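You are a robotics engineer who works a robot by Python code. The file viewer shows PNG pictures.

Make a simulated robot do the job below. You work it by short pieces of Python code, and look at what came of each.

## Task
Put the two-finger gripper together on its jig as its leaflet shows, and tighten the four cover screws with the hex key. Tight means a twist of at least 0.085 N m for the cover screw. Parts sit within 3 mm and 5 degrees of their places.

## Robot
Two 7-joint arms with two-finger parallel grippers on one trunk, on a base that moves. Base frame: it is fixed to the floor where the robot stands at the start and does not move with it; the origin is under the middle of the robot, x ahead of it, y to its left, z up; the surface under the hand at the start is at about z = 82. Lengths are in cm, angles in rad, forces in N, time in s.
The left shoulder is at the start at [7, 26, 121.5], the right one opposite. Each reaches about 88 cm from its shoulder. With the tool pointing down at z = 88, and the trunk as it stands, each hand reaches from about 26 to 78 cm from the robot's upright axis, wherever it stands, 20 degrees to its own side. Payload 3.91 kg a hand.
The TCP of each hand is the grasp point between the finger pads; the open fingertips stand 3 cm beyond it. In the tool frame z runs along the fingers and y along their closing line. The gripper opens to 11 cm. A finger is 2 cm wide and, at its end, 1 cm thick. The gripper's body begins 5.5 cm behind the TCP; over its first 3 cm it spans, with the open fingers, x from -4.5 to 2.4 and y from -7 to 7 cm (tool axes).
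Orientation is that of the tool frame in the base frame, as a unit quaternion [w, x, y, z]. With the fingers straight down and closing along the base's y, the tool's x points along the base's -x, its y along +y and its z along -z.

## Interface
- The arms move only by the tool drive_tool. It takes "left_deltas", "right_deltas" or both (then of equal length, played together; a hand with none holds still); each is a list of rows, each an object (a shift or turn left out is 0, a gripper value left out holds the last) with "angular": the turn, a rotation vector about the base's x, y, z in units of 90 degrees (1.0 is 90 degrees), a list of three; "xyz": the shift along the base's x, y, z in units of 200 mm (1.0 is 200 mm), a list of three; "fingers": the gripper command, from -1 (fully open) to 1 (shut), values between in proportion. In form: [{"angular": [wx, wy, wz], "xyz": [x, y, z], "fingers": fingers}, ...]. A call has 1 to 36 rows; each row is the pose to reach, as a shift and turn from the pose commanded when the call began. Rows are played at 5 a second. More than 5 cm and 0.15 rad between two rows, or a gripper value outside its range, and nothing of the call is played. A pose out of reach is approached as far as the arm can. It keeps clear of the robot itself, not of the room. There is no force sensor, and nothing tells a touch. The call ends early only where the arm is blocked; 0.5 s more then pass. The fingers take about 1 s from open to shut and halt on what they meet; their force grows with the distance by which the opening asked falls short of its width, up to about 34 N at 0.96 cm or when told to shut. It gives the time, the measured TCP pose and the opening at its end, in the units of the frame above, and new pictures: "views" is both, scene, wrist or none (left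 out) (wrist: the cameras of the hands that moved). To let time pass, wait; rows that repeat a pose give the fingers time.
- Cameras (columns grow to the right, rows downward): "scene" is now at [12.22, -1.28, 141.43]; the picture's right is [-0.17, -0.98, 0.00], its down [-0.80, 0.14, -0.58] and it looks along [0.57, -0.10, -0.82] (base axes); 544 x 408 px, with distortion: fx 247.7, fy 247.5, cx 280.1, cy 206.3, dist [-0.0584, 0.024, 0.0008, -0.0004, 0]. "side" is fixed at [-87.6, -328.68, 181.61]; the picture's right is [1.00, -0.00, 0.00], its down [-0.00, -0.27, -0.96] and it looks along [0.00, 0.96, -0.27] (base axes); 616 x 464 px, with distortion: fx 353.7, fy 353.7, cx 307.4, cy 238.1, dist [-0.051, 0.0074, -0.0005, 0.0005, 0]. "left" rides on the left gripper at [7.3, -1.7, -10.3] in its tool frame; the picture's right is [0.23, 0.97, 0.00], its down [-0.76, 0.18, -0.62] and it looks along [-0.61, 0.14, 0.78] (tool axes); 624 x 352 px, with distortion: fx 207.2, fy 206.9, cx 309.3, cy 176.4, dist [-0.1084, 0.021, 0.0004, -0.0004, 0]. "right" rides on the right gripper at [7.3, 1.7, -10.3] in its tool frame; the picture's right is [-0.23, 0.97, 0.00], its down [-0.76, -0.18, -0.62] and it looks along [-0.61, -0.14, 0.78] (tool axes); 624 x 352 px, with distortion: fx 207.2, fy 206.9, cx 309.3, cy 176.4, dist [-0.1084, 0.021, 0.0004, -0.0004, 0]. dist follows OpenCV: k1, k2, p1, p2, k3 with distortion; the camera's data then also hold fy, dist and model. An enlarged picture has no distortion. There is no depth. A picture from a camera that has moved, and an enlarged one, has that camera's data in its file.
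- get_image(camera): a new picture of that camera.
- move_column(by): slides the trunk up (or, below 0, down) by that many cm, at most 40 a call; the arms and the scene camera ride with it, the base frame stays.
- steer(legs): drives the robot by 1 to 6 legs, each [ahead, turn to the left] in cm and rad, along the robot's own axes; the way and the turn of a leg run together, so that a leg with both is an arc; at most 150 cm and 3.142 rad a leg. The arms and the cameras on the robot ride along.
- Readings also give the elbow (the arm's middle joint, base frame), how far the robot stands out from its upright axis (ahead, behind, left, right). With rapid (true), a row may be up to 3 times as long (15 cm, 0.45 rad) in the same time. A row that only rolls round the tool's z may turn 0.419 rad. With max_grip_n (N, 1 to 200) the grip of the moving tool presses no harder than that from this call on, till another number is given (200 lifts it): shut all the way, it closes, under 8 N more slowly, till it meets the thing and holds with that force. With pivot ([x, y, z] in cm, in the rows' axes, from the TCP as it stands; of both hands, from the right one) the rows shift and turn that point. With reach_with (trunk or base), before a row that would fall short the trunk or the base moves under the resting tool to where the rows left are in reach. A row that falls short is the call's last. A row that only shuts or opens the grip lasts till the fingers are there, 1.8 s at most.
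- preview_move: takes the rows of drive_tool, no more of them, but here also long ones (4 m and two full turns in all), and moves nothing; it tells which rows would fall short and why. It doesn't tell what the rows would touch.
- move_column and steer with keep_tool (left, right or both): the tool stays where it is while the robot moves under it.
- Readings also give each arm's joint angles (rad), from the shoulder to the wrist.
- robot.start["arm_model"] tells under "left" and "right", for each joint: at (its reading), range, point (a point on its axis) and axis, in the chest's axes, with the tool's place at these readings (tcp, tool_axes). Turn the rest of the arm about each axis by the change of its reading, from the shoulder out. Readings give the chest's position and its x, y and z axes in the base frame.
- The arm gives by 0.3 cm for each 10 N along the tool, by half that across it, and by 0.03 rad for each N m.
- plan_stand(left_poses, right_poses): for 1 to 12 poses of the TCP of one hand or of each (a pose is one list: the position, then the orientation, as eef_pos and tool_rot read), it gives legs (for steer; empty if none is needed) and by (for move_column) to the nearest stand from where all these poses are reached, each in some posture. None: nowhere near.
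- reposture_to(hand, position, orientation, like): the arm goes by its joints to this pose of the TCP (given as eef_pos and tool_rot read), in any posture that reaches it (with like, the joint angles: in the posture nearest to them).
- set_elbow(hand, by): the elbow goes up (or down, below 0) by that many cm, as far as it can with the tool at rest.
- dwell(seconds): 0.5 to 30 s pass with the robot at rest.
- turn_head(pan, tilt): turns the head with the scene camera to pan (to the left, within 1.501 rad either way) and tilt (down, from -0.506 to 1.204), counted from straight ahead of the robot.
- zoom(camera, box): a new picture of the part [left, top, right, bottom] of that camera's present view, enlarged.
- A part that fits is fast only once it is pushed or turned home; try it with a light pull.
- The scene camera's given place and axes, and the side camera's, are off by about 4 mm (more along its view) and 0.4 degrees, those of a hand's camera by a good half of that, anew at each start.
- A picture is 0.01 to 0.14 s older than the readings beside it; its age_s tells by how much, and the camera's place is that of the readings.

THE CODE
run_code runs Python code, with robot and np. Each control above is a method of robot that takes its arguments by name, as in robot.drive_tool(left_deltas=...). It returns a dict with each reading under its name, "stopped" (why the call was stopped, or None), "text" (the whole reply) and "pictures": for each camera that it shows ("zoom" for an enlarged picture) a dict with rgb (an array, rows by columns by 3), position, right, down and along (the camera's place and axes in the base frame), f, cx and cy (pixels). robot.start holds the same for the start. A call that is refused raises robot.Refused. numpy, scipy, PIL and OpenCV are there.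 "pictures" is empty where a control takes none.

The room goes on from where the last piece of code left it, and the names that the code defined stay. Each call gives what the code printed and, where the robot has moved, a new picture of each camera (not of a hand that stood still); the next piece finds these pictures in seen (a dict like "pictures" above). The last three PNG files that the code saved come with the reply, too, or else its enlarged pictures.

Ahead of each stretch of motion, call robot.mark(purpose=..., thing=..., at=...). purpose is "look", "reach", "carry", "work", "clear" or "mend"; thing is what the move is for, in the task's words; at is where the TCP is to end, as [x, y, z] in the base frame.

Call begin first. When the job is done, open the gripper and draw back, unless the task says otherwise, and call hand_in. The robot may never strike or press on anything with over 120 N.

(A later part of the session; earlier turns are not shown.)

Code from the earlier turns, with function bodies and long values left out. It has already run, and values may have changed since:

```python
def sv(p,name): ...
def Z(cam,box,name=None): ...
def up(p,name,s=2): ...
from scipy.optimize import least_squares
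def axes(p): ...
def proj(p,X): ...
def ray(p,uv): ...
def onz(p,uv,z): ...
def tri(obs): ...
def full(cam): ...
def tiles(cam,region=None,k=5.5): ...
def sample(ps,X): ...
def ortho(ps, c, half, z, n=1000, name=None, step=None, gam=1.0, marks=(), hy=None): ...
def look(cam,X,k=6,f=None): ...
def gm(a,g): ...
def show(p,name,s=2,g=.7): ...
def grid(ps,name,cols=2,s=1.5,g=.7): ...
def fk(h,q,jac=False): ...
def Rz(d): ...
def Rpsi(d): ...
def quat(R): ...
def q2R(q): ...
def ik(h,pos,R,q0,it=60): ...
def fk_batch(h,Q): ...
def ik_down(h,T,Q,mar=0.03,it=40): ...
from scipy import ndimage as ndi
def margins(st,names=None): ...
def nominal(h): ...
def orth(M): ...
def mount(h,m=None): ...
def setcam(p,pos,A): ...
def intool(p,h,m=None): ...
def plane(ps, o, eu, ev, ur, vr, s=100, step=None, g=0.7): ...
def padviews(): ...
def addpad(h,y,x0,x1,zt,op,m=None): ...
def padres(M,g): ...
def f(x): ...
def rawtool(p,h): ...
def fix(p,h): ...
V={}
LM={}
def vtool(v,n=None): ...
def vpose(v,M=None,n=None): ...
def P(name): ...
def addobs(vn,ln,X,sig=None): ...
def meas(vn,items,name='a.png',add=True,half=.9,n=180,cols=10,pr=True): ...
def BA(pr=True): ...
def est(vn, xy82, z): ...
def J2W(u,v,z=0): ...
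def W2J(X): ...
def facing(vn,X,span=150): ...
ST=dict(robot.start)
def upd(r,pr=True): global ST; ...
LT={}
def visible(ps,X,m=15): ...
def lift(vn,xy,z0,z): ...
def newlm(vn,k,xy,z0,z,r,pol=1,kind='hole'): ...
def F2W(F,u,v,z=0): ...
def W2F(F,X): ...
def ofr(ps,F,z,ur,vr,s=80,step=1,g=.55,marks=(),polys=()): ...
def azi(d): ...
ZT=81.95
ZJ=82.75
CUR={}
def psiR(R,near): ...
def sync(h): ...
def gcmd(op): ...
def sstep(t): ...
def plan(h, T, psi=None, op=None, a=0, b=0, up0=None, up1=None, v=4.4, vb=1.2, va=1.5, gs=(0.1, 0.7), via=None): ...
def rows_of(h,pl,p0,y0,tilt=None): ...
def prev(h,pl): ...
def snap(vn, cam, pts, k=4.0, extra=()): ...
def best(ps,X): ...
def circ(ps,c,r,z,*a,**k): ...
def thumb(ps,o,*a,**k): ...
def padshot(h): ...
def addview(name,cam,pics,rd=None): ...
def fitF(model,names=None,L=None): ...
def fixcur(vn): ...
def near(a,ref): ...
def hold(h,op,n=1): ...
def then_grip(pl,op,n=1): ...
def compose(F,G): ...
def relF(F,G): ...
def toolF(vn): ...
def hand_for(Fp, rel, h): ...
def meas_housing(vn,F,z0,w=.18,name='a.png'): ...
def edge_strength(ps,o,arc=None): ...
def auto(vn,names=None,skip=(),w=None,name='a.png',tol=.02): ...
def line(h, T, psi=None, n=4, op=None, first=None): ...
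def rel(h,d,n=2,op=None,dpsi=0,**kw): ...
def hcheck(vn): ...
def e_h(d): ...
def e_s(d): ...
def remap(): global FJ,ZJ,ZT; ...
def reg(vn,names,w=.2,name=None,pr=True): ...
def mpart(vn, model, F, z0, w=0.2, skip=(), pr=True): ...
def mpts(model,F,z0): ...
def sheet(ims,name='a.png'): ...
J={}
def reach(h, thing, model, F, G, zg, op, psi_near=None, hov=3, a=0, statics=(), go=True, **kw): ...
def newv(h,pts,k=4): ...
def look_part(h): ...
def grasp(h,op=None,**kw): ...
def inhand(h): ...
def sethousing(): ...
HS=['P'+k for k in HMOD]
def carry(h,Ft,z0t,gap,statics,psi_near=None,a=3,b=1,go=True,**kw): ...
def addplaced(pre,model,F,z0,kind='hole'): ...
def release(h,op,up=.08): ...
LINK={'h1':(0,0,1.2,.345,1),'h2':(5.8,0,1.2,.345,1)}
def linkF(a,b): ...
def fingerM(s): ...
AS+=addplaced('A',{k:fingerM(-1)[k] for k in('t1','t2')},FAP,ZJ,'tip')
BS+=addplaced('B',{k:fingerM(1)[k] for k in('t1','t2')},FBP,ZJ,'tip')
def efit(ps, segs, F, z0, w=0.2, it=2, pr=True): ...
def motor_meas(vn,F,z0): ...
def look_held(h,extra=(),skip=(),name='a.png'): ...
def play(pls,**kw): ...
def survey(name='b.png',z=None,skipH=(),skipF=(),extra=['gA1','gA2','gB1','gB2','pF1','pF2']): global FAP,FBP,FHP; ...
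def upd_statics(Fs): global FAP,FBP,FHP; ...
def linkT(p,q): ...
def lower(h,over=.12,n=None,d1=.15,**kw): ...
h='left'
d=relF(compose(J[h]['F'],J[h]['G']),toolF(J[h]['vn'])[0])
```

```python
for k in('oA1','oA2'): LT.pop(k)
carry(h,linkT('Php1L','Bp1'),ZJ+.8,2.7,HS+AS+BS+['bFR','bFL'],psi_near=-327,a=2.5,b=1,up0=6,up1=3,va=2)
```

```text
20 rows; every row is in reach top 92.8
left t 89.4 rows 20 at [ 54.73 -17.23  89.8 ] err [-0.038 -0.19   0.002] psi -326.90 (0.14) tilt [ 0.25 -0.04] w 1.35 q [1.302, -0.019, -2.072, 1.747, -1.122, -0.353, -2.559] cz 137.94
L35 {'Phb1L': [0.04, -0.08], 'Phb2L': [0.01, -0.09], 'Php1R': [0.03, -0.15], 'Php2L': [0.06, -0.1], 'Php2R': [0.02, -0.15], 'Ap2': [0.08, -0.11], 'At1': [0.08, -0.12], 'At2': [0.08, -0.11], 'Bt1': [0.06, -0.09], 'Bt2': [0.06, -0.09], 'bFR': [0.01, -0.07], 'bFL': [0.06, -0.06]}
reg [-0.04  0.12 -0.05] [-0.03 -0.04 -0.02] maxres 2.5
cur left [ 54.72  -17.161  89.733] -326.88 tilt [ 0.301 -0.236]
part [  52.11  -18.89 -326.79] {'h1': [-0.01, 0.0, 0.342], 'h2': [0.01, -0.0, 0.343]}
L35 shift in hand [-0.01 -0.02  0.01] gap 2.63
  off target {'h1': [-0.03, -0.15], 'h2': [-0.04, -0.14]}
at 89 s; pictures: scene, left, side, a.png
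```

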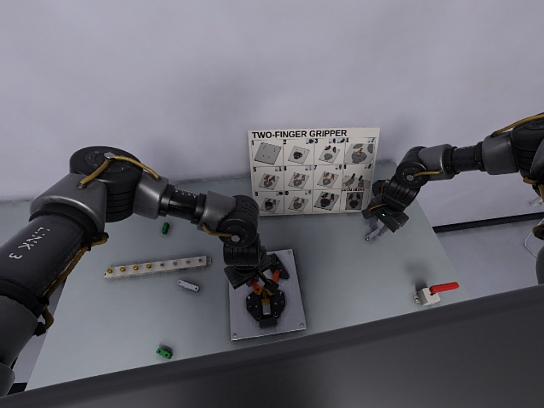

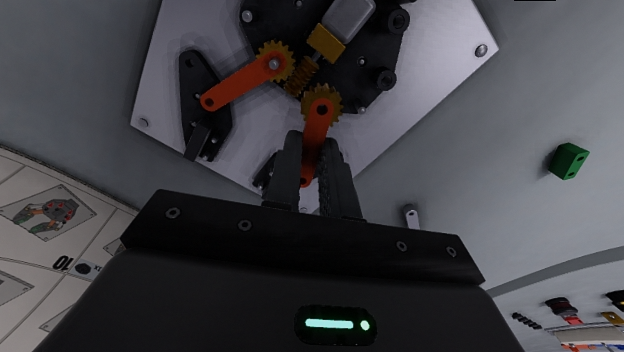

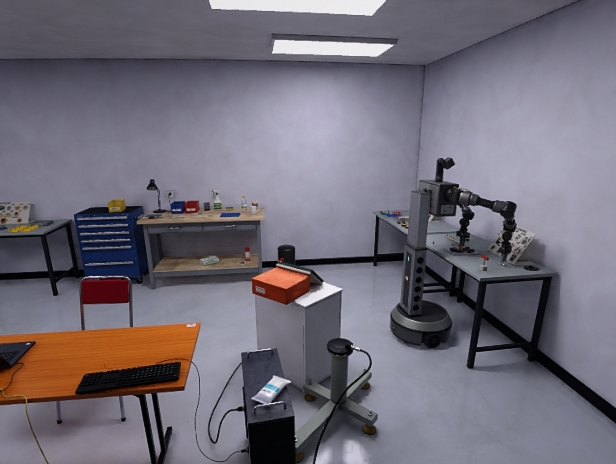

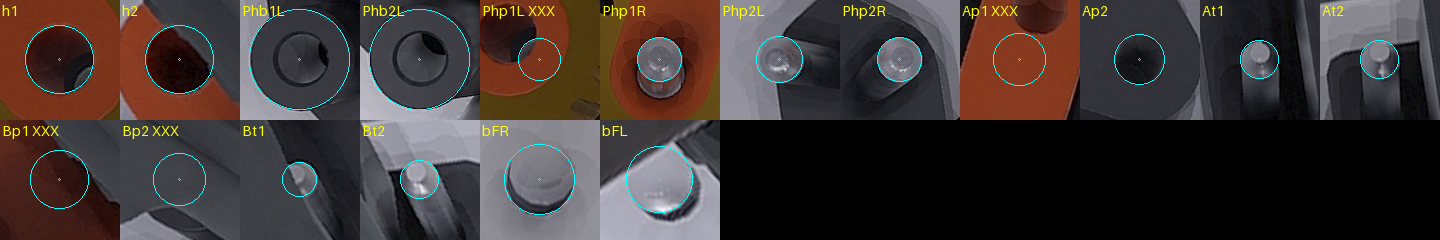

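```python
lower(h); look_held(h)
```

```text
left t 91.1 rows 7 at [ 54.76 -17.09  87.05] err [-0.    -0.072  0.072] psi -326.87 (0.18) tilt [ 0.18 -0.19] w 1.35 q [1.253, -0.017, -2.101, 1.676, -1.075, -0.372, -2.627] cz 137.95
L36 {'Phb1L': [-0.03, -0.04], 'Phb2L': [-0.03, -0.07], 'Php1L': [-0.0, -0.05], 'Php1R': [0.02, -0.05], 'Php2R': [0.03, -0.05], 'Ap2': [0.03, -0.07], 'bFR': [0.05, -0.08]}
reg [ 0.01  0.05 -0.04] [ 0.03  0.01 -0.05] maxres 2.4
cur left [ 54.806 -16.98   87.03 ] -326.87 tilt [ 0.15  -0.044]
part [  52.16  -18.7  -326.89] {'h1': [-0.04, -0.0, 0.326], 'h2': [0.04, -0.0, 0.34]}
L36 shift in hand [-0.02  0.02 -0.11] gap -0.07
  off target {'h1': [0.02, 0.03], 'h2': [0.01, 0.04]}
at 91 s; pictures: scene, left, side, a.png
```

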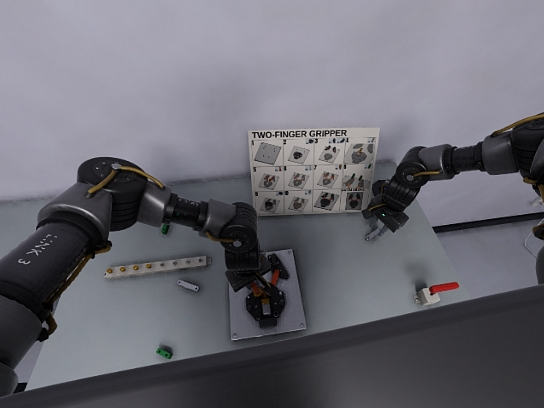

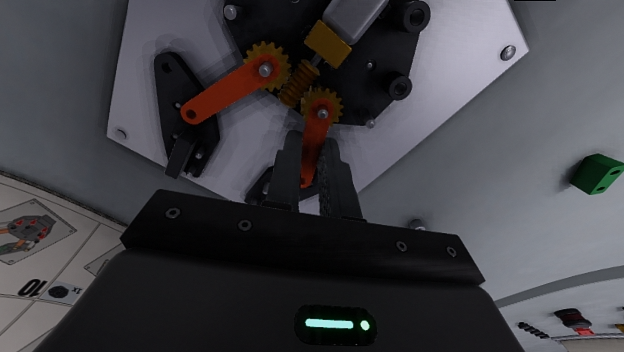

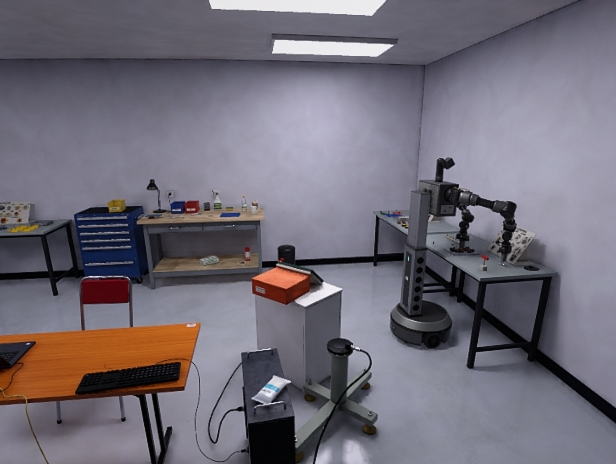

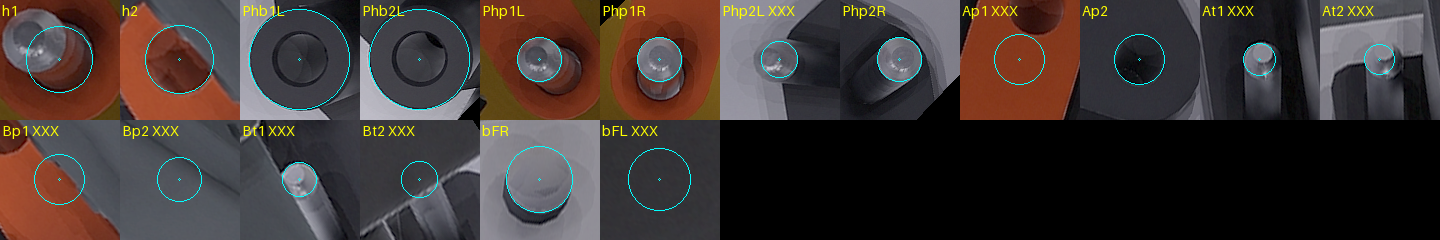

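```python
release(h,2.3)
reach(h,'plain link',LINK,linkF('gA2','gA1'),(2.9,0,0),.25,3.0,psi_near=-288,hov=2.5,a=3,up0=3,up1=4,statics=['pN1','pN2','bNL'],va=1.5,gs=(.3,.8))
def centred(h,tol=.35):
    j=J[h]; d=relF(compose(j['F'],j['G']),toolF(j['vn'])[0]); return np.hypot(d[0],d[1])<tol and j.get('nfound',2)>=2
_mpart=mpart
def mpart(*a,**k):
    r=_mpart(*a,**k); global NF; NF=len(r[2]); return r
look_part(h)
if centred(h) and NF>=2: grasp(h,op=2.6)
```

```text
left t 91.9 rows 1 at [ 54.77 -17.11  87.03] err [-0.036 -0.13  -0.08 ] psi -326.87 (0.01) tilt [ 0.18 -0.19] w 2.26 q [1.253, -0.019, -2.101, 1.674, -1.077, -0.37, -2.627] cz 137.94
10 rows; every row is in reach
left t 94.4 rows 10 at [54.56  2.92 87.79] err [0.029 0.213 0.039] psi -288.55 (-0.18) tilt [-0.13  0.19] w 2.96 q [1.281, 0.517, -2.089, 1.859, -0.993, -0.421, -2.36] cz 138.06
L37 {'pN1': [-0.04, -0.05], 'pN2': [-0.04, -0.05]}
reg [ 0.03  0.04 -0.01] [ 0.   -0.01 -0.03] maxres 0.1
part [53.63 -0.06 71.48] {'h1': [0.0, 0.0, 0.353], 'h2': [-0.0, 0.0, 0.345]}
cur left [54.556  2.882 87.763] -288.72 tilt [-0.003  0.219]
L37 hand from grasp pose [ 0.19  0.05 -0.21]
L38 {'pN1': [-0.04, -0.05], 'pN2': [-0.04, -0.05]}
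reg [ 0.03  0.04 -0.01] [ 0.   -0.01 -0.03] maxres 0.1
part [53.63 -0.07 71.51] {'h1': [0.0, -0.0, 0.351], 'h2': [-0.0, -0.0, 0.345]}
cur left [54.556  2.882 87.763] -288.72 tilt [-0.003  0.219]
L38 hand from grasp pose [ 0.19  0.06 -0.23]
left t 96.0 rows 5 at [54.53  2.64 85.28] err [-0.019 -0.045  0.029] psi -288.14 (0.35) tilt [-0.23  0.12] w 1.3 q [1.23, 0.497, -2.094, 1.785, -0.949, -0.429, -2.403] cz 138.08
L39 {'pN1': [0.14, -0.07], 'pN2': [0.15, -0.06]}
reg [-0.03  0.    0.06] [0.   0.03 0.  ] maxres 0.1
ONE POINT ONLY
part [53.67 -0.12 71.51] {'h1': [0.0, 0.0, 0.356]}
cur left [54.603  2.651 85.304] -288.12 tilt [-0.138  0.218]
L39 hand in part [ 2.92 -0.    0.37] dz 3.3
at 96 s; pictures: scene, left, side, a.png
```

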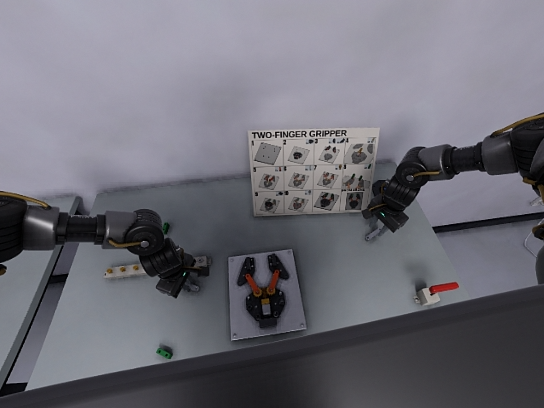

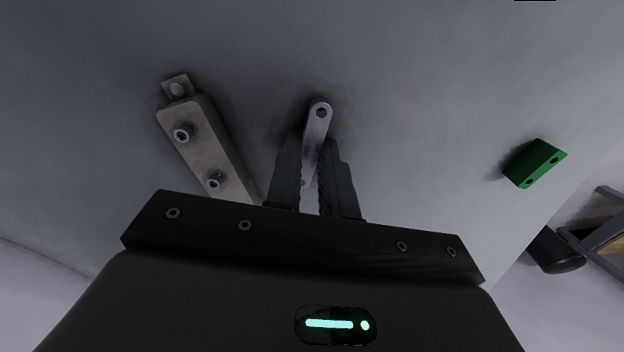

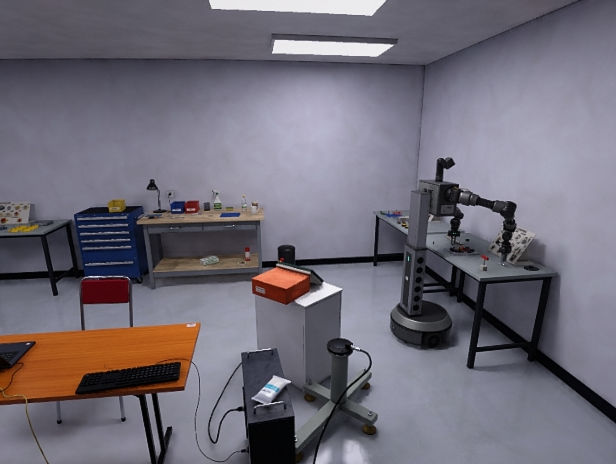

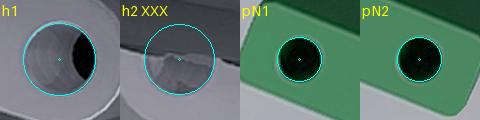

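```python
j=J[h]; j['rel']=(j['rel'][0],j['rel'][1],.1)
for k in('gA1','gA2'): LT.pop(k)
vs,Fs=survey(skipF=('p1',)); upd_statics(Fs)
def farholes(vn,items):
    out={}
    for k,tgt in items.items():
        o=circ(P(vn),LM[tgt],.345,ZJ+2.0,1,w=.2); o=circ(P(vn),o,.345,ZJ+2.0,1,w=.07)
        print(k,'off',(o[:2]-LM[tgt][:2]).round(2),o[3:].round(3)); LM[k]=o[:3].copy(); LT[k]=(.345,1,'hole')
farholes(vs,{'OR':'Ap1','OL':'Bp1'})
carry(h,linkT('Php2L','Bp2'),ZJ+.8,2.7,HS+['Ap2','At1','At2','Bt1','Bt2','OR','OL','bFR','bFL'],psi_near=-327,a=2.5,b=1,up0=4,up1=2.5,va=2)
```

```text
S40 {'bFR': [-0.01, 0.03], 'bNL': [-0.0, 0.02], 'bNR': [0.0, -0.04], 'gB1': [-0.01, 0.03], 'gB2': [-0.0, 0.03], 'pF1': [0.01, 0.02], 'pF2': [0.0, 0.01]}
reg [-0.01  0.01  0.01] [-0.02 -0.   -0.  ] maxres 1.2
housing 8 moved {'hb1L': [-0.03, 0.03], 'hb1R': [0.0, 0.03], 'hb2L': [-0.01, -0.0], 'hb2R': [0.02, 0.01], 'hp1L': [-0.03, 0.04], 'hp1R': [-0.01, 0.04], 'hp2L': [-0.04, 0.03], 'hp2R': [0.0, 0.04]}
A 4 moved {'d1': [0.03, -0.0], 'p2': [0.0, -0.0], 't1': [0.01, -0.02], 't2': [0.01, -0.02]}
B 3 moved {'d1': [0.03, 0.02], 'p2': [0.0, 0.01], 't2': [-0.0, -0.01]}
OR off [-0.05  0.04] [0.35  0.003]
OL off [-0.05  0.04] [0.348 0.004]
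9 rows; every row is in reach top 92.0
left t 98.3 rows 9 at [ 52.93 -14.84  89.72] err [ 0.016 -0.11  -0.084] psi -327.37 (-0.17) tilt [ 0.28 -0.16] w 1.3 q [1.292, 0.045, -2.086, 1.843, -1.124, -0.412, -2.545] cz 138.01
L41 {'Phb1L': [0.02, -0.08], 'Php1L': [0.01, -0.07], 'Php1R': [0.02, -0.07], 'Php2R': [0.03, -0.07], 'Ap2': [0.03, -0.08], 'At1': [0.03, -0.09], 'At2': [0.02, -0.1], 'Bt1': [0.02, -0.08], 'Bt2': [0.02, -0.1], 'OR': [0.02, -0.09], 'OL': [0.04, -0.1], 'bFR': [0.06, -0.1]}
reg [-0.03  0.07  0.01] [0.04 0.04 0.06] maxres 1.0
cur left [ 52.833 -14.729  89.703] -327.36 tilt [ 0.269 -0.185]
part [  50.37  -16.32 -327.57] {'h1': [-0.01, 0.0, 0.356], 'h2': [0.01, -0.0, 0.339]}
L41 shift in hand [-0.01 -0.03 -0.31] gap 2.60
  off target {'h1': [-0.08, -0.02], 'h2': [-0.06, -0.06]}
at 98 s; pictures: scene, left, side, b.png, a.png
```

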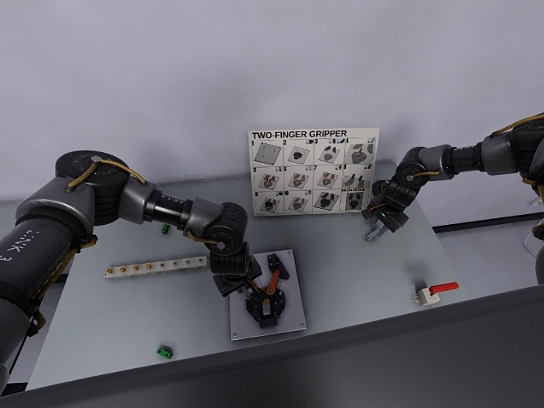

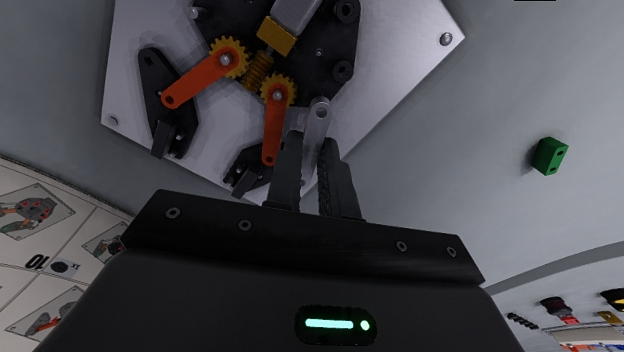

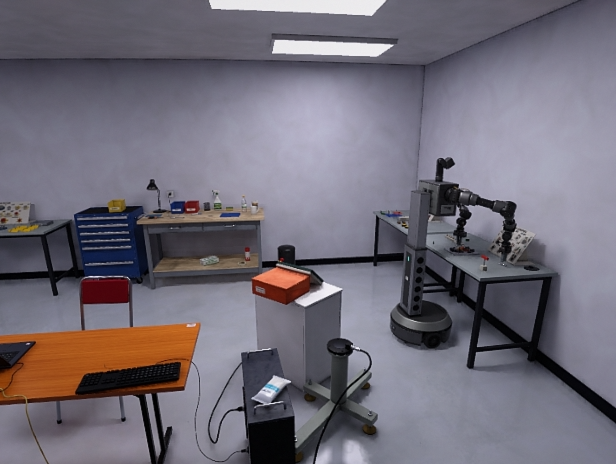

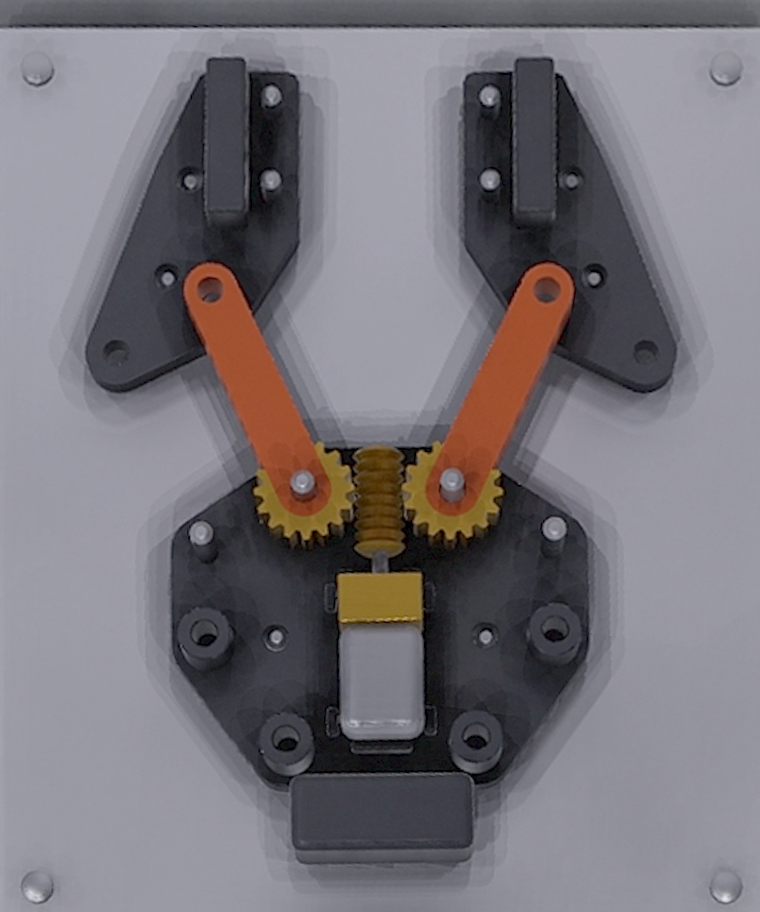

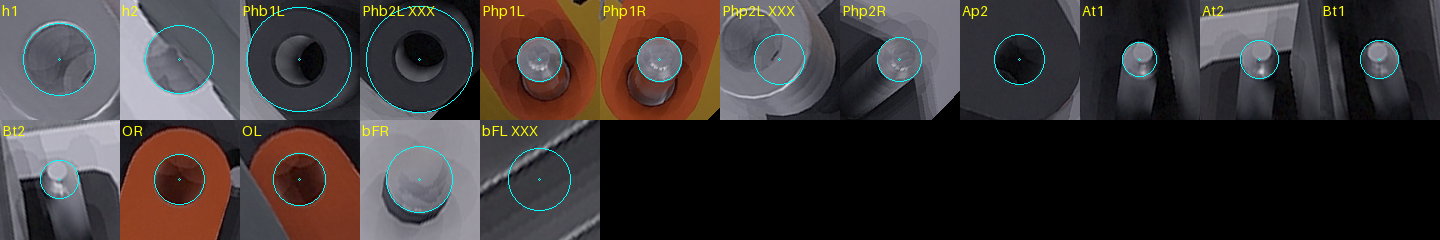

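```python
lower(h); look_held(h,skip=('h1',))
# brass pins and screws in their rack, from the pictures already taken
FR=(LM['bp0'][0],LM['bp0'][1],8.2)
def side(ps,X,az,ur,zr,s=110,g=.7):   # upright plane through X, seen from azimuth az
    e=Rz(az+90)@np.array([1.,0,0]); return plane(ps,[X[0],X[1],ZT],e,[0,0,-1],ur,(-zr[1],-zr[0]),s=s,step=.5,g=g)
f=full('side'); addview('X0','scene',[f]); 
grid([ofr(P(v),FR,ZT+3.6,(-2,2),(-30,2),s=56,step=1,g=.7) for v in('L0','L1','S1','R0')],'b.png',cols=1,s=1)
```

```text
left t 100.0 rows 7 at [ 52.87 -14.75  87.06] err [-0.031 -0.066  0.076] psi -326.87 (0.03) tilt [ 0.4  -0.12] w 1.3 q [1.243, 0.044, -2.11, 1.77, -1.08, -0.431, -2.604] cz 138.01
L42 {'Phb1L': [0.04, -0.09], 'Phb2L': [0.04, -0.05], 'Php1L': [0.0, -0.06], 'Php1R': [0.01, -0.03], 'Php2L': [0.01, -0.08], 'Php2R': [0.02, -0.0], 'Ap2': [-0.01, 0.01], 'At1': [-0.04, -0.05], 'Bt1': [-0.04, -0.06], 'OR': [-0.03, -0.03], 'OL': [-0.01, -0.1], 'bFR': [-0.01, -0.0]}
reg [-0.04  0.05  0.08] [-0.    0.05 -0.03] maxres 1.2
cur left [ 52.883 -14.711  87.134] -326.85 tilt [ 0.286 -0.136]
NOTHING FOUND
part [  50.43  -16.32 -327.06] {}
L42 shift in hand [0. 0. 0.] gap 0.03
  off target {'h1': [-0.02, -0.03], 'h2': [-0.02, -0.02]}
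at 100 s; pictures: scene, left, side, a.png, b.png
```

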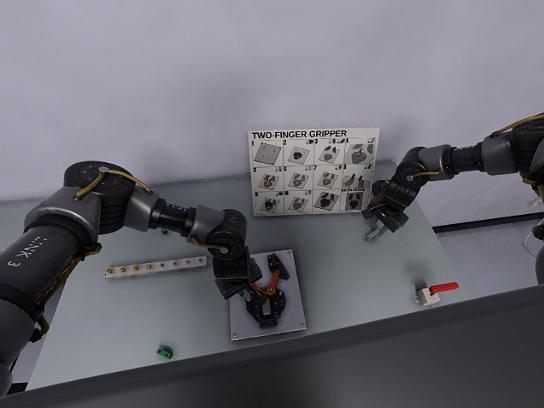

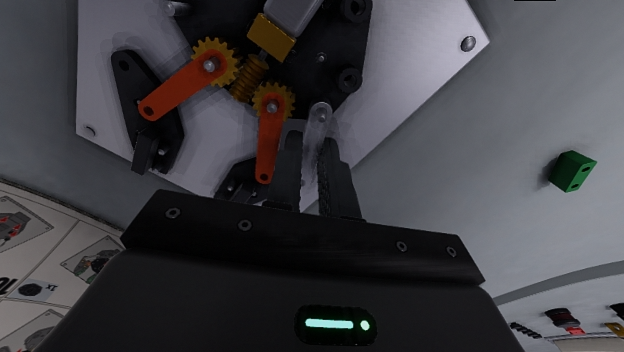

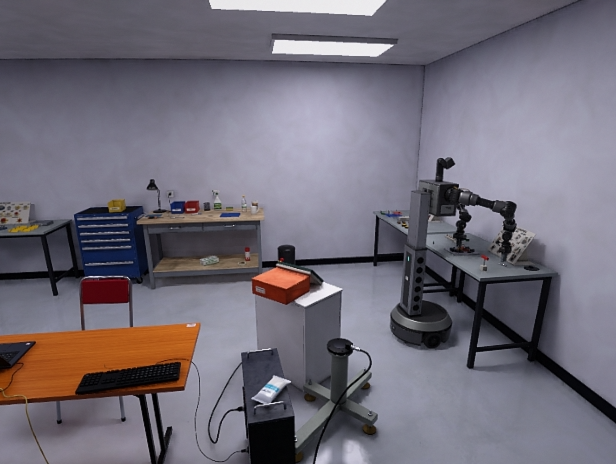

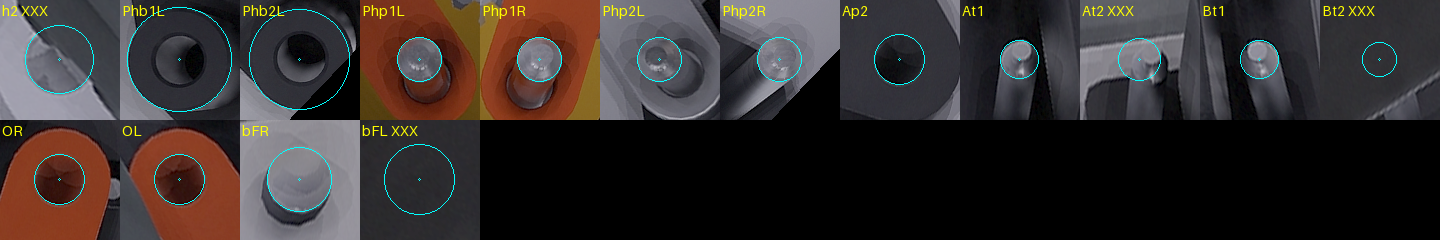

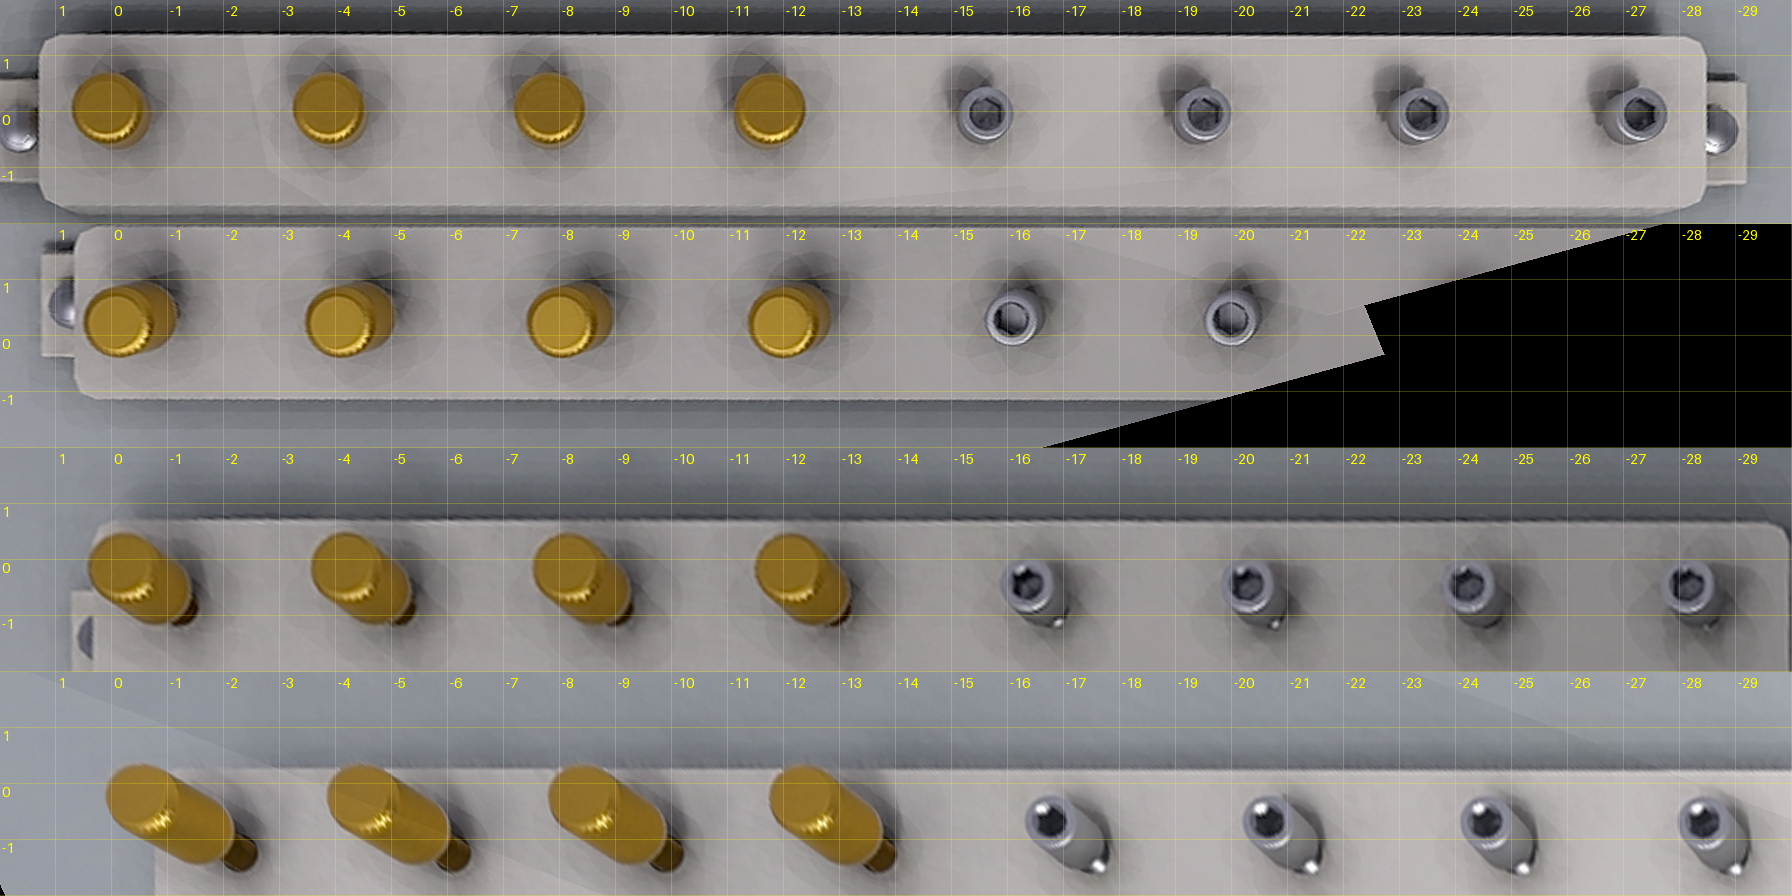

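```python
release(h,1.85)
def tri_circ(views,X,r,pol=0,w=.15,z=None,it=3):
    X=np.array(X,float)
    for k in range(it):
        ob=[]; rs=[]
        for v in views:
            ps=P(v)
            if not visible(ps,X): continue
            o=circ(ps,X,r,X[2],pol,w=w,arc=tuple(np.array(facing(v,X,200))+180)); p=best(ps,o)[0]; ob.append((p,proj(p,o[:3]))); rs.append(round(float(o[3]),2))
        X,e=tri(ob); w=max(w*.6,.07)
    return X,np.round(e,2),rs
for i in range(4):
    X,e,rs=tri_circ(['L0','L1','S1','R0','S0'],F2W(FR,0,-3.98*i,ZT+3.25),.6); print('pin',i,X,X[2]-ZT,e,rs); LM['bp%d'%i]=X
for i in range(4):
    X,e,rs=tri_circ(['L0','L1','S1','R0','S0','R1'],F2W(FR,0,-15.95-3.99*i,ZT+2.7),.48); print('screw',i,X,X[2]-ZT,e,rs); LM['sc%d'%i]=X
def upright(v,X,s=150):
    c=vpose(V[v])[0]; return side(P(v),X,azi(c-X),(-1,1),(1,4),s=s)
vx=newv('left',[LM['sc3'],LM['sc2']],k=5)
grid([upright('R0',LM['bp3']),upright('R0',LM['bp0']),upright('S0',LM['bp1']),upright('R0',LM['sc0']),upright('L39',LM['sc3']),upright('L38',LM['sc3'])],'a.png',cols=6,s=1)
```

```text
left t 100.7 rows 1 at [ 52.91 -14.64  87.11] err [ 0.027  0.071 -0.104] psi -326.90 (-0.05) tilt [ 0.32 -0.26] w 1.79 q [1.243, 0.045, -2.11, 1.77, -1.08, -0.431, -2.606] cz 138.01
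pin 0 [58.254 27.642 85.025] 3.0246476335557304 [0.   0.02 0.01 0.02 0.01] [0.65, 0.64, 0.63, 0.62, 0.64]
pin 1 [58.789 23.651 85.082] 3.081496121467964 [0.03 0.03 0.02 0.01 0.01] [0.65, 0.55, 0.64, 0.61, 0.64]
pin 2 [59.394 19.721 85.018] 3.0168444476170606 [0.01 0.02 0.01 0.02 0.  ] [0.64, 0.64, 0.64, 0.62, 0.64]
pin 3 [59.957 15.767 84.997] 2.9958598218156425 [0.   0.02 0.   0.02 0.01] [0.65, 0.64, 0.64, 0.63, 0.65]
screw 0 [60.519 11.8   84.465] 2.463887120624591 [0.   0.   0.02 0.   0.01 0.01] [0.49, 0.45, 0.49, 0.48, 0.48, 0.48]
screw 1 [61.085  7.843 84.453] 2.4525271779813806 [0.01 0.01 0.02 0.   0.01 0.01] [0.49, 0.45, 0.49, 0.49, 0.5, 0.49]
screw 2 [61.552  3.734 84.636] 2.6352150322035044 [0.01 0.04 0.01 0.03 0.03] [0.45, 0.41, 0.48, 0.41, 0.43]
screw 3 [62.183 -0.093 84.465] 2.46411633687903 [0.04 0.01 0.02 0.02 0.09] [0.49, 0.49, 0.49, 0.49, 0.46]
at 101 s; pictures: scene, left, side, a.png
```

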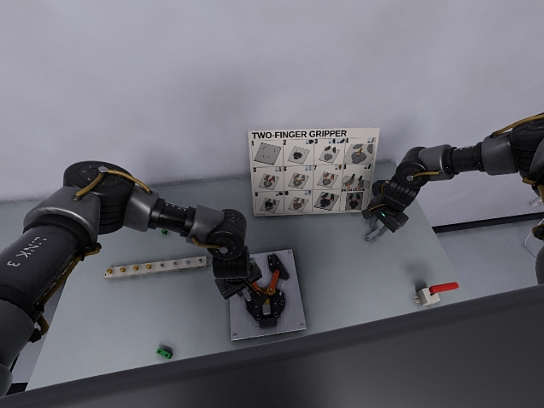

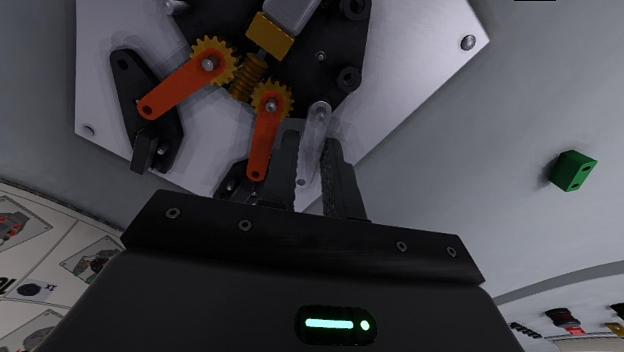

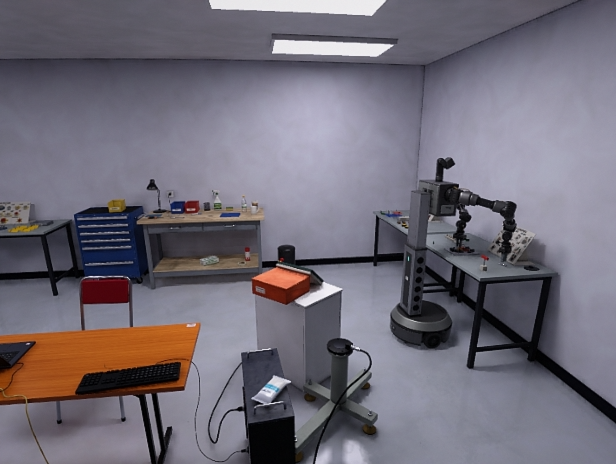

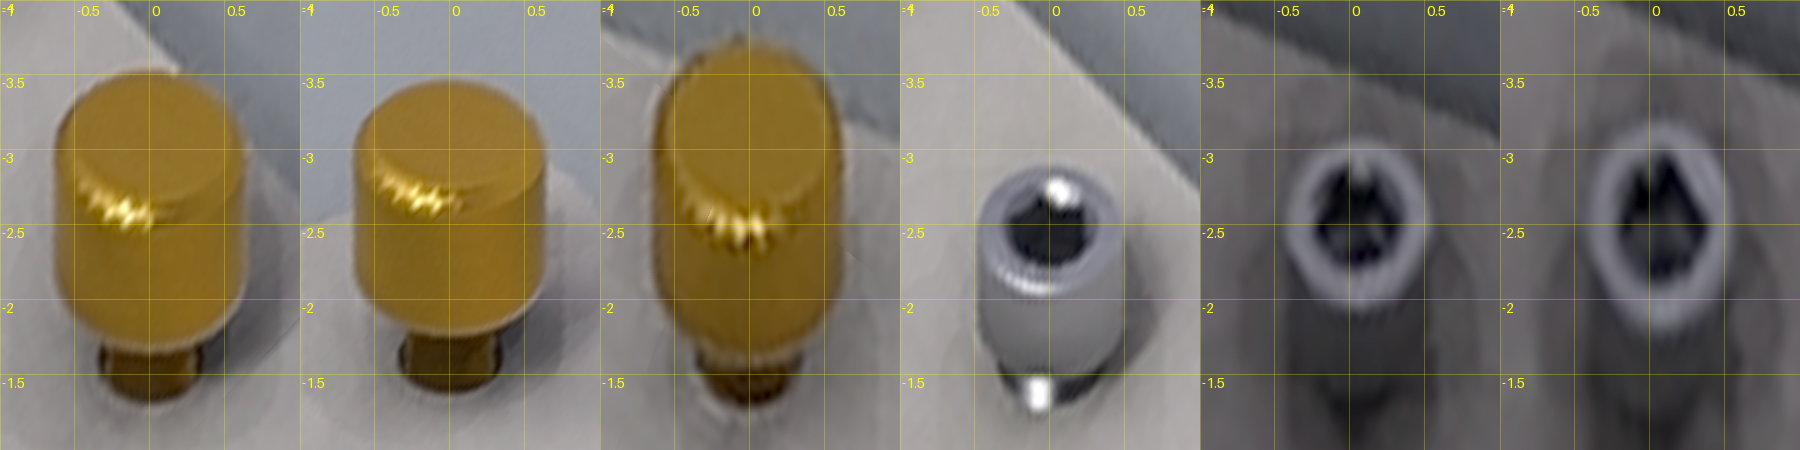

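```python
def _circ(ps,c,r,z,pol=0,w=None,arc=None,it=3,fixr=False,s=None):
    c=np.array(c[:2],float); w=w or .4*r
    a=np.radians(np.linspace(*(arc or (0,360)),90,endpoint=False)); u=np.c_[np.cos(a),np.sin(a)]
    for k in range(it):
        rr=np.linspace(r-w,r+w,61); X=np.zeros((len(a),len(rr),3)); X[...,:2]=c+u[:,None]*rr[None,:,None]; X[...,2]=z
        im=ndi.gaussian_filter(sample(ps,X).astype(float),(1,(s or .012)/(rr[1]-rr[0]),0),mode='nearest'); g=np.gradient(im,axis=1)
        g=g@np.array(pol,float) if np.ndim(pol) else (np.linalg.norm(g,axis=2) if pol==0 else pol*g.sum(2))
        j=g[:,2:-2].argmax(1)+2; gj=g[np.arange(len(a)),j]; wt=np.sqrt(np.clip(gj/max(np.median(gj),1e-6),0.01,1.3))
        pts=c+u*rr[j][:,None]
        o=least_squares(lambda x:np.r_[wt*(np.linalg.norm(pts-x[:2],axis=1)-x[2]),(x[2]-r)*(100 if fixr else 0.01)],[*c,r],loss='cauchy',f_scale=.012)
        c=o.x[:2]; r=o.x[2]; w=max(w*.55,.05)
    return np.array([c[0],c[1],z,r,np.median(np.abs(o.fun[:-1]))])
PIN={'c':(0,0,.88,.645,0),'tip':(0,0,-1.8,.3,0)}
def pin_top(vn,X,span=190,w=.2):
    o=circ(P(vn),X,.64,X[2],(-1,0,1),w=w,arc=tuple(np.array(facing(vn,X,span))+180),fixr=True); return o
LM['sc2']=(LM['sc1']+LM['sc3'])/2; LM['bp1']=(LM['bp0']+LM['bp2'])/2
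ZP=ZT+2.14
def pin_reach(i,psi,**kw):
    h='left'; X=LM['bp%d'%i]; J[h]=dict(thing='link pin',model=PIN,F=(X[0],X[1],psi),G=(0,0,0),zg=.12,z0=ZP,statics=['pF1','pF2','pN1','pN2','rackR'],i=i)
    T=np.array([X[0],X[1],ZP+3.12]); J[h]['T']=T; pl=plan(h,T+[0,0,2.2],psi,op=2.8,b=.8,gs=(.3,.8),**kw)
    txt=prev(h,np.r_[pl,[[*T,psi,0]]]); print(len(pl),txt)
    if txt.startswith('every'):
        robot.mark(purpose='reach',thing='link pin',at=T.tolist()); play({h:pl}); pin_look()
def pin_look():
    h='left'; j=J[h]; X=np.array([*j['F'][:2],ZP+.88]); vn=newv(h,[X]+[LM[k] for k in j['statics']]); j['vn']=vn
    reg(vn,j['statics']); o=pin_top(vn,X); fixcur(vn); print('head',o,'moved',(o[:2]-X[:2]).round(2)); j['F']=(o[0],o[1],j['F'][2]); j['ok']=o[4]<.02 and np.linalg.norm(o[:2]-X[:2])<.3
    sheet([thumb(P(vn),o,1.2,240)])
pin_reach(3,-147,a=3,up0=4,up1=4)
```

```text
27 every row is in reach
left t 106.6 rows 27 at [59.93 15.68 89.52] err [-0.027 -0.087  0.059] psi -147.01 (-0.01) tilt [-0.25  0.04] w 2.72 q [1.204, 0.768, -1.785, 1.604, -1.107, -0.276, -0.374] cz 137.96
L44 {'pF2': [0.03, -0.04]}
reg [-0.02  0.02 -0.02] [0.01 0.01 0.01] maxres 0.1
cur left [59.961 15.711 89.471] -146.94 tilt [-0.165 -0.06 ]
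head [60.004 15.774 85.021  0.64   0.003] moved [0.05 0.01]
at 107 s; pictures: scene, left, side, a.png
```

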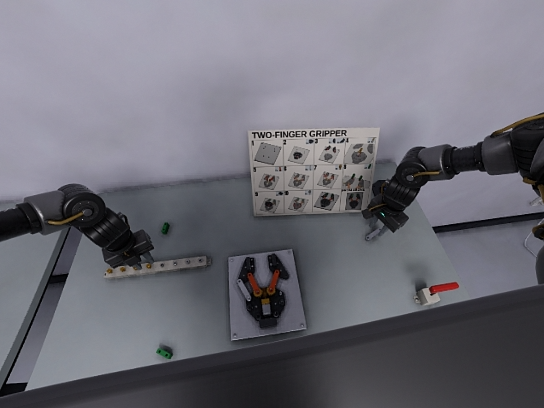

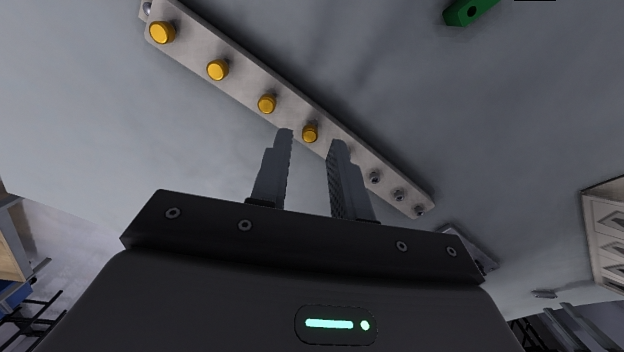

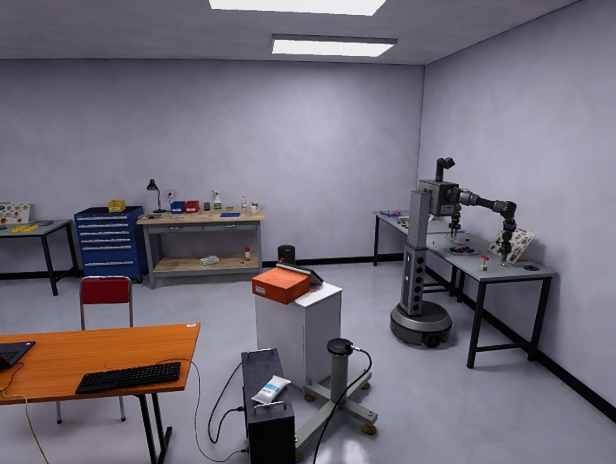

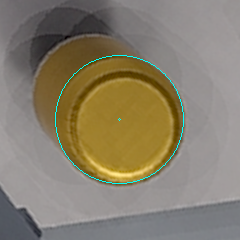

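```python
h='right'; J[h]['statics']=[]; look_part(h)
if centred(h,.5) and NF>=2:
    robot.mark(purpose='reach',thing='plain link',at=J[h]['T'].tolist()); grasp(h,op=2.6)
    j=J[h]
    if NF<2: j['rel']=(j['rel'][0],j['rel'][1],.1)
    if 1.2<ST['right_gripper_width']<1.5 and NF>=1:
        for k in('gB1','gB2'): LT.pop(k)
        vs,Fs=survey(skipF=('p1','p2')); upd_statics(Fs); farholes(vs,{'OR':'Ap1','OL':'Bp1','GL':'Bp2'})
        carry(h,linkT('Php2R','Ap2'),ZJ+.8,2.7,HS+['At1','At2','Bt1','Bt2','OR','OL','GL','bFR','bFL'],psi_near=343,a=2.5,b=1,up0=6,up1=3,va=2)
```

```text
part [ 70.77 -55.15 -56.47] {'h1': [0.01, 0.0, 0.348], 'h2': [-0.01, 0.0, 0.342]}
cur right [ 72.665 -57.693  88.125] 303.46 tilt [ 0.019 -0.082]
R45 hand from grasp pose [ 0.27  0.18 -0.07]
right t 108.1 rows 5 at [ 72.18 -57.36  85.3 ] err [-0.187  0.203  0.049] psi 303.54 (0.01) tilt [-0.05 -0.1 ] w 1.31 q [1.33, 0.775, -2.222, 1.503, -0.744, -0.12, -2.813] cz 137.96
ONE POINT ONLY
part [ 70.69 -55.13 -56.47] {'h1': [0.0, 0.0, 0.35]}
cur right [ 72.206 -57.426  85.25 ] 303.45 tilt [ 0.047 -0.062]
R46 hand in part [ 2.75 -0.   -0.08] dz 3.25
S47 {'bFL': [0.02, 0.01], 'bNL': [0.0, 0.01], 'bNR': [0.02, -0.04], 'pF1': [0.02, 0.01], 'pF2': [0.01, 0.01]}
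reg [ 0.    0.   -0.01] [ 0.    0.01 -0.01] maxres 0.7
housing 8 moved {'hb1L': [0.01, 0.01], 'hb1R': [-0.02, -0.0], 'hb2L': [-0.01, -0.0], 'hb2R': [0.01, -0.0], 'hp1L': [-0.01, 0.01], 'hp1R': [-0.01, 0.01], 'hp2L': [0.03, 0.01], 'hp2R': [-0.01, 0.01]}
A 3 moved {'d1': [0.01, 0.01], 't1': [-0.01, -0.01], 't2': [-0.01, -0.0]}
B 2 moved {'d2': [0.03, 0.04], 't1': [-0.02, 0.02]}
OR off [-0.06  0.04] [0.348 0.003]
OL off [ 0.04 -0.02] [0.335 0.005]
GL off [-0.1 -0.1] [0.343 0.003]
13 rows; every row is in reach top 92.7
right t 111.3 rows 13 at [ 54.39 -26.25  89.92] err [-0.073 -0.036  0.17 ] psi 342.28 (-0.12) tilt [0.02 0.11] w 1.31 q [1.325, 0.054, -2.138, 1.888, -1.08, -0.408, -2.423] cz 138.12
R48 {'Phb1R': [-0.04, 0.02], 'Phb2R': [-0.03, -0.01], 'Php1L': [-0.07, -0.02], 'Php1R': [-0.07, 0.01], 'Php2L': [-0.07, -0.03], 'At1': [-0.11, 0.01], 'Bt1': [-0.09, -0.05], 'Bt2': [-0.12, -0.01], 'OR': [-0.08, 0.01], 'GL': [-0.08, -0.05], 'bFL': [-0.14, -0.05]}
reg [ 0.04 -0.    0.07] [ 0.02 -0.01 -0.05] maxres 1.3
cur right [ 54.427 -26.255  89.932] 342.22 tilt [-0.067  0.121]
NOTHING FOUND
part [ 51.81 -25.42 342.32] {}
R48 shift in hand [0. 0. 0.] gap 2.88
  off target {'h1': [-0.03, -0.03], 'h2': [-0.04, -0.05]}
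at 111 s; pictures: scene, right, side, b.png, a.png
```

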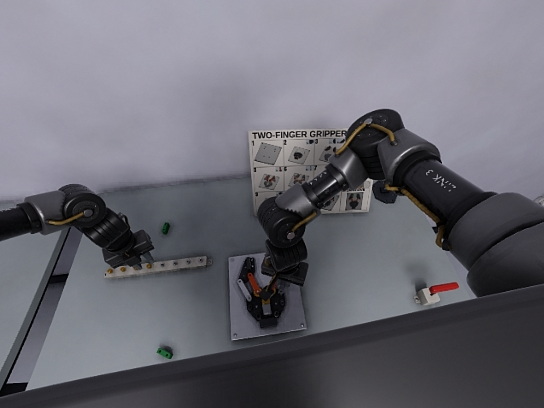

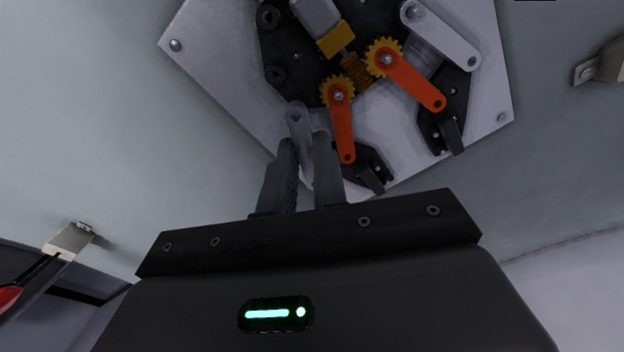

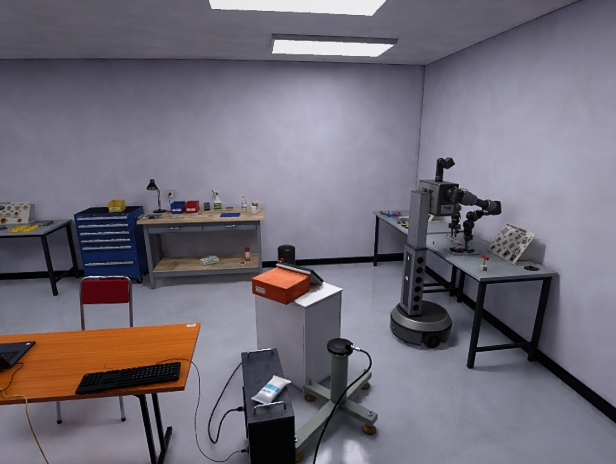

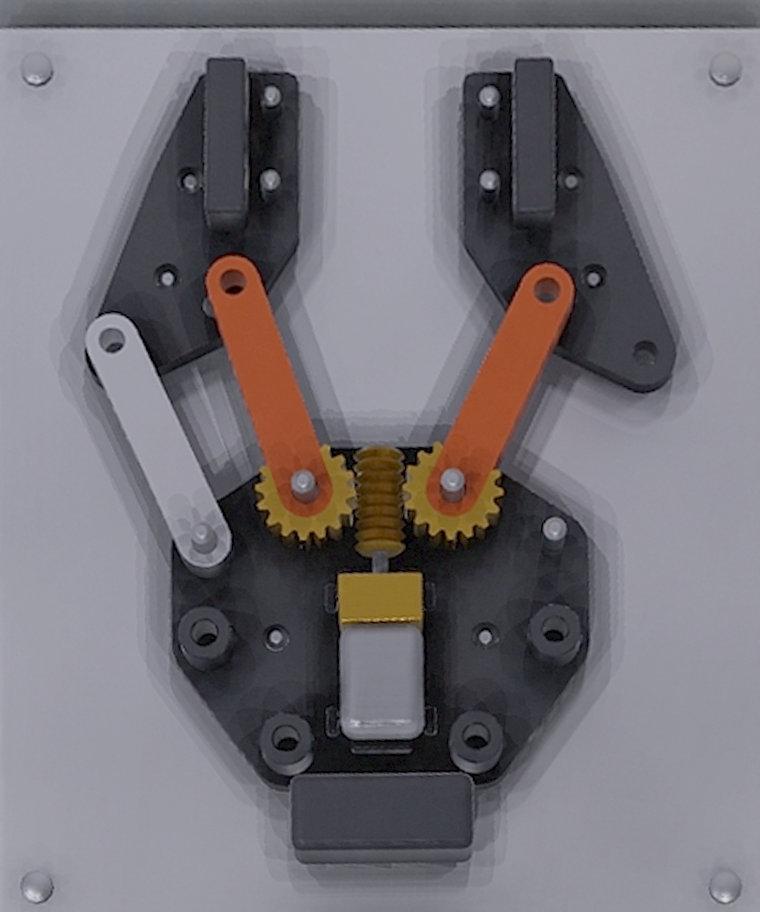

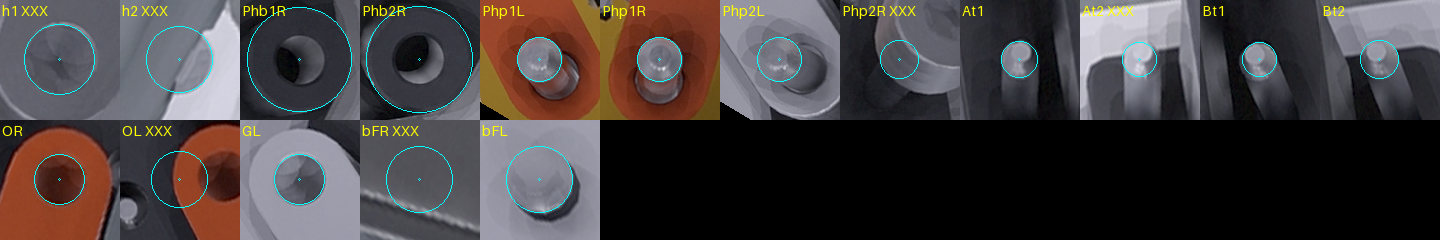

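```python
LT.pop('OL'); J[h]['statics'].remove('OL')
lower(h); look_held(h,skip=('h1',))
FG=J[h]['F']; FGL=linkT('Php2L','Bp2')
vr=newv(h,[F2W(FG,u,v,ZJ+1.5) for u in(1,3,5) for v in(0,2.5)],k=4)
grid([ofr(P(vr),FG,ZJ+1.1,(-1,7),(-2.5,4.5),s=70,step=.5,g=.6),ofr(P('L42'),FGL,ZJ+2,(-1,7),(-4.5,2.5),s=70,step=.5,g=.6),ofr(P('L43'),FGL,ZJ+2,(-1,7),(-4.5,2.5),s=70,step=.5,g=.6)],'b.png',cols=3,s=1)
```

```text
right t 113.2 rows 8 at [ 54.39 -26.24  87.05] err [-0.073 -0.026  0.12 ] psi 342.39 (-0.00) tilt [-0.1   0.13] w 1.31 q [1.269, 0.049, -2.164, 1.801, -1.035, -0.424, -2.501] cz 138.06
R49 {'Phb1R': [0.01, -0.02], 'Phb2R': [0.03, -0.03], 'Php1L': [-0.02, -0.04], 'Php1R': [-0.02, -0.03], 'Php2L': [-0.02, -0.05], 'Php2R': [-0.01, -0.02], 'At1': [-0.04, -0.04], 'Bt1': [-0.05, -0.05], 'OR': [-0.02, -0.02], 'GL': [-0.02, -0.07], 'bFL': [-0.07, -0.07]}
reg [-0.01  0.03  0.05] [ 0.03  0.01 -0.04] maxres 0.8
cur right [ 54.475 -26.2    87.082] 342.3 tilt [-0.123  0.089]
NOTHING FOUND
part [ 51.85 -25.37 342.4 ] {}
R49 shift in hand [0. 0. 0.] gap 0.03
  off target {'h1': [0.01, 0.02], 'h2': [0.01, 0.01]}
at 113 s; pictures: scene, right, side, a.png, b.png
```

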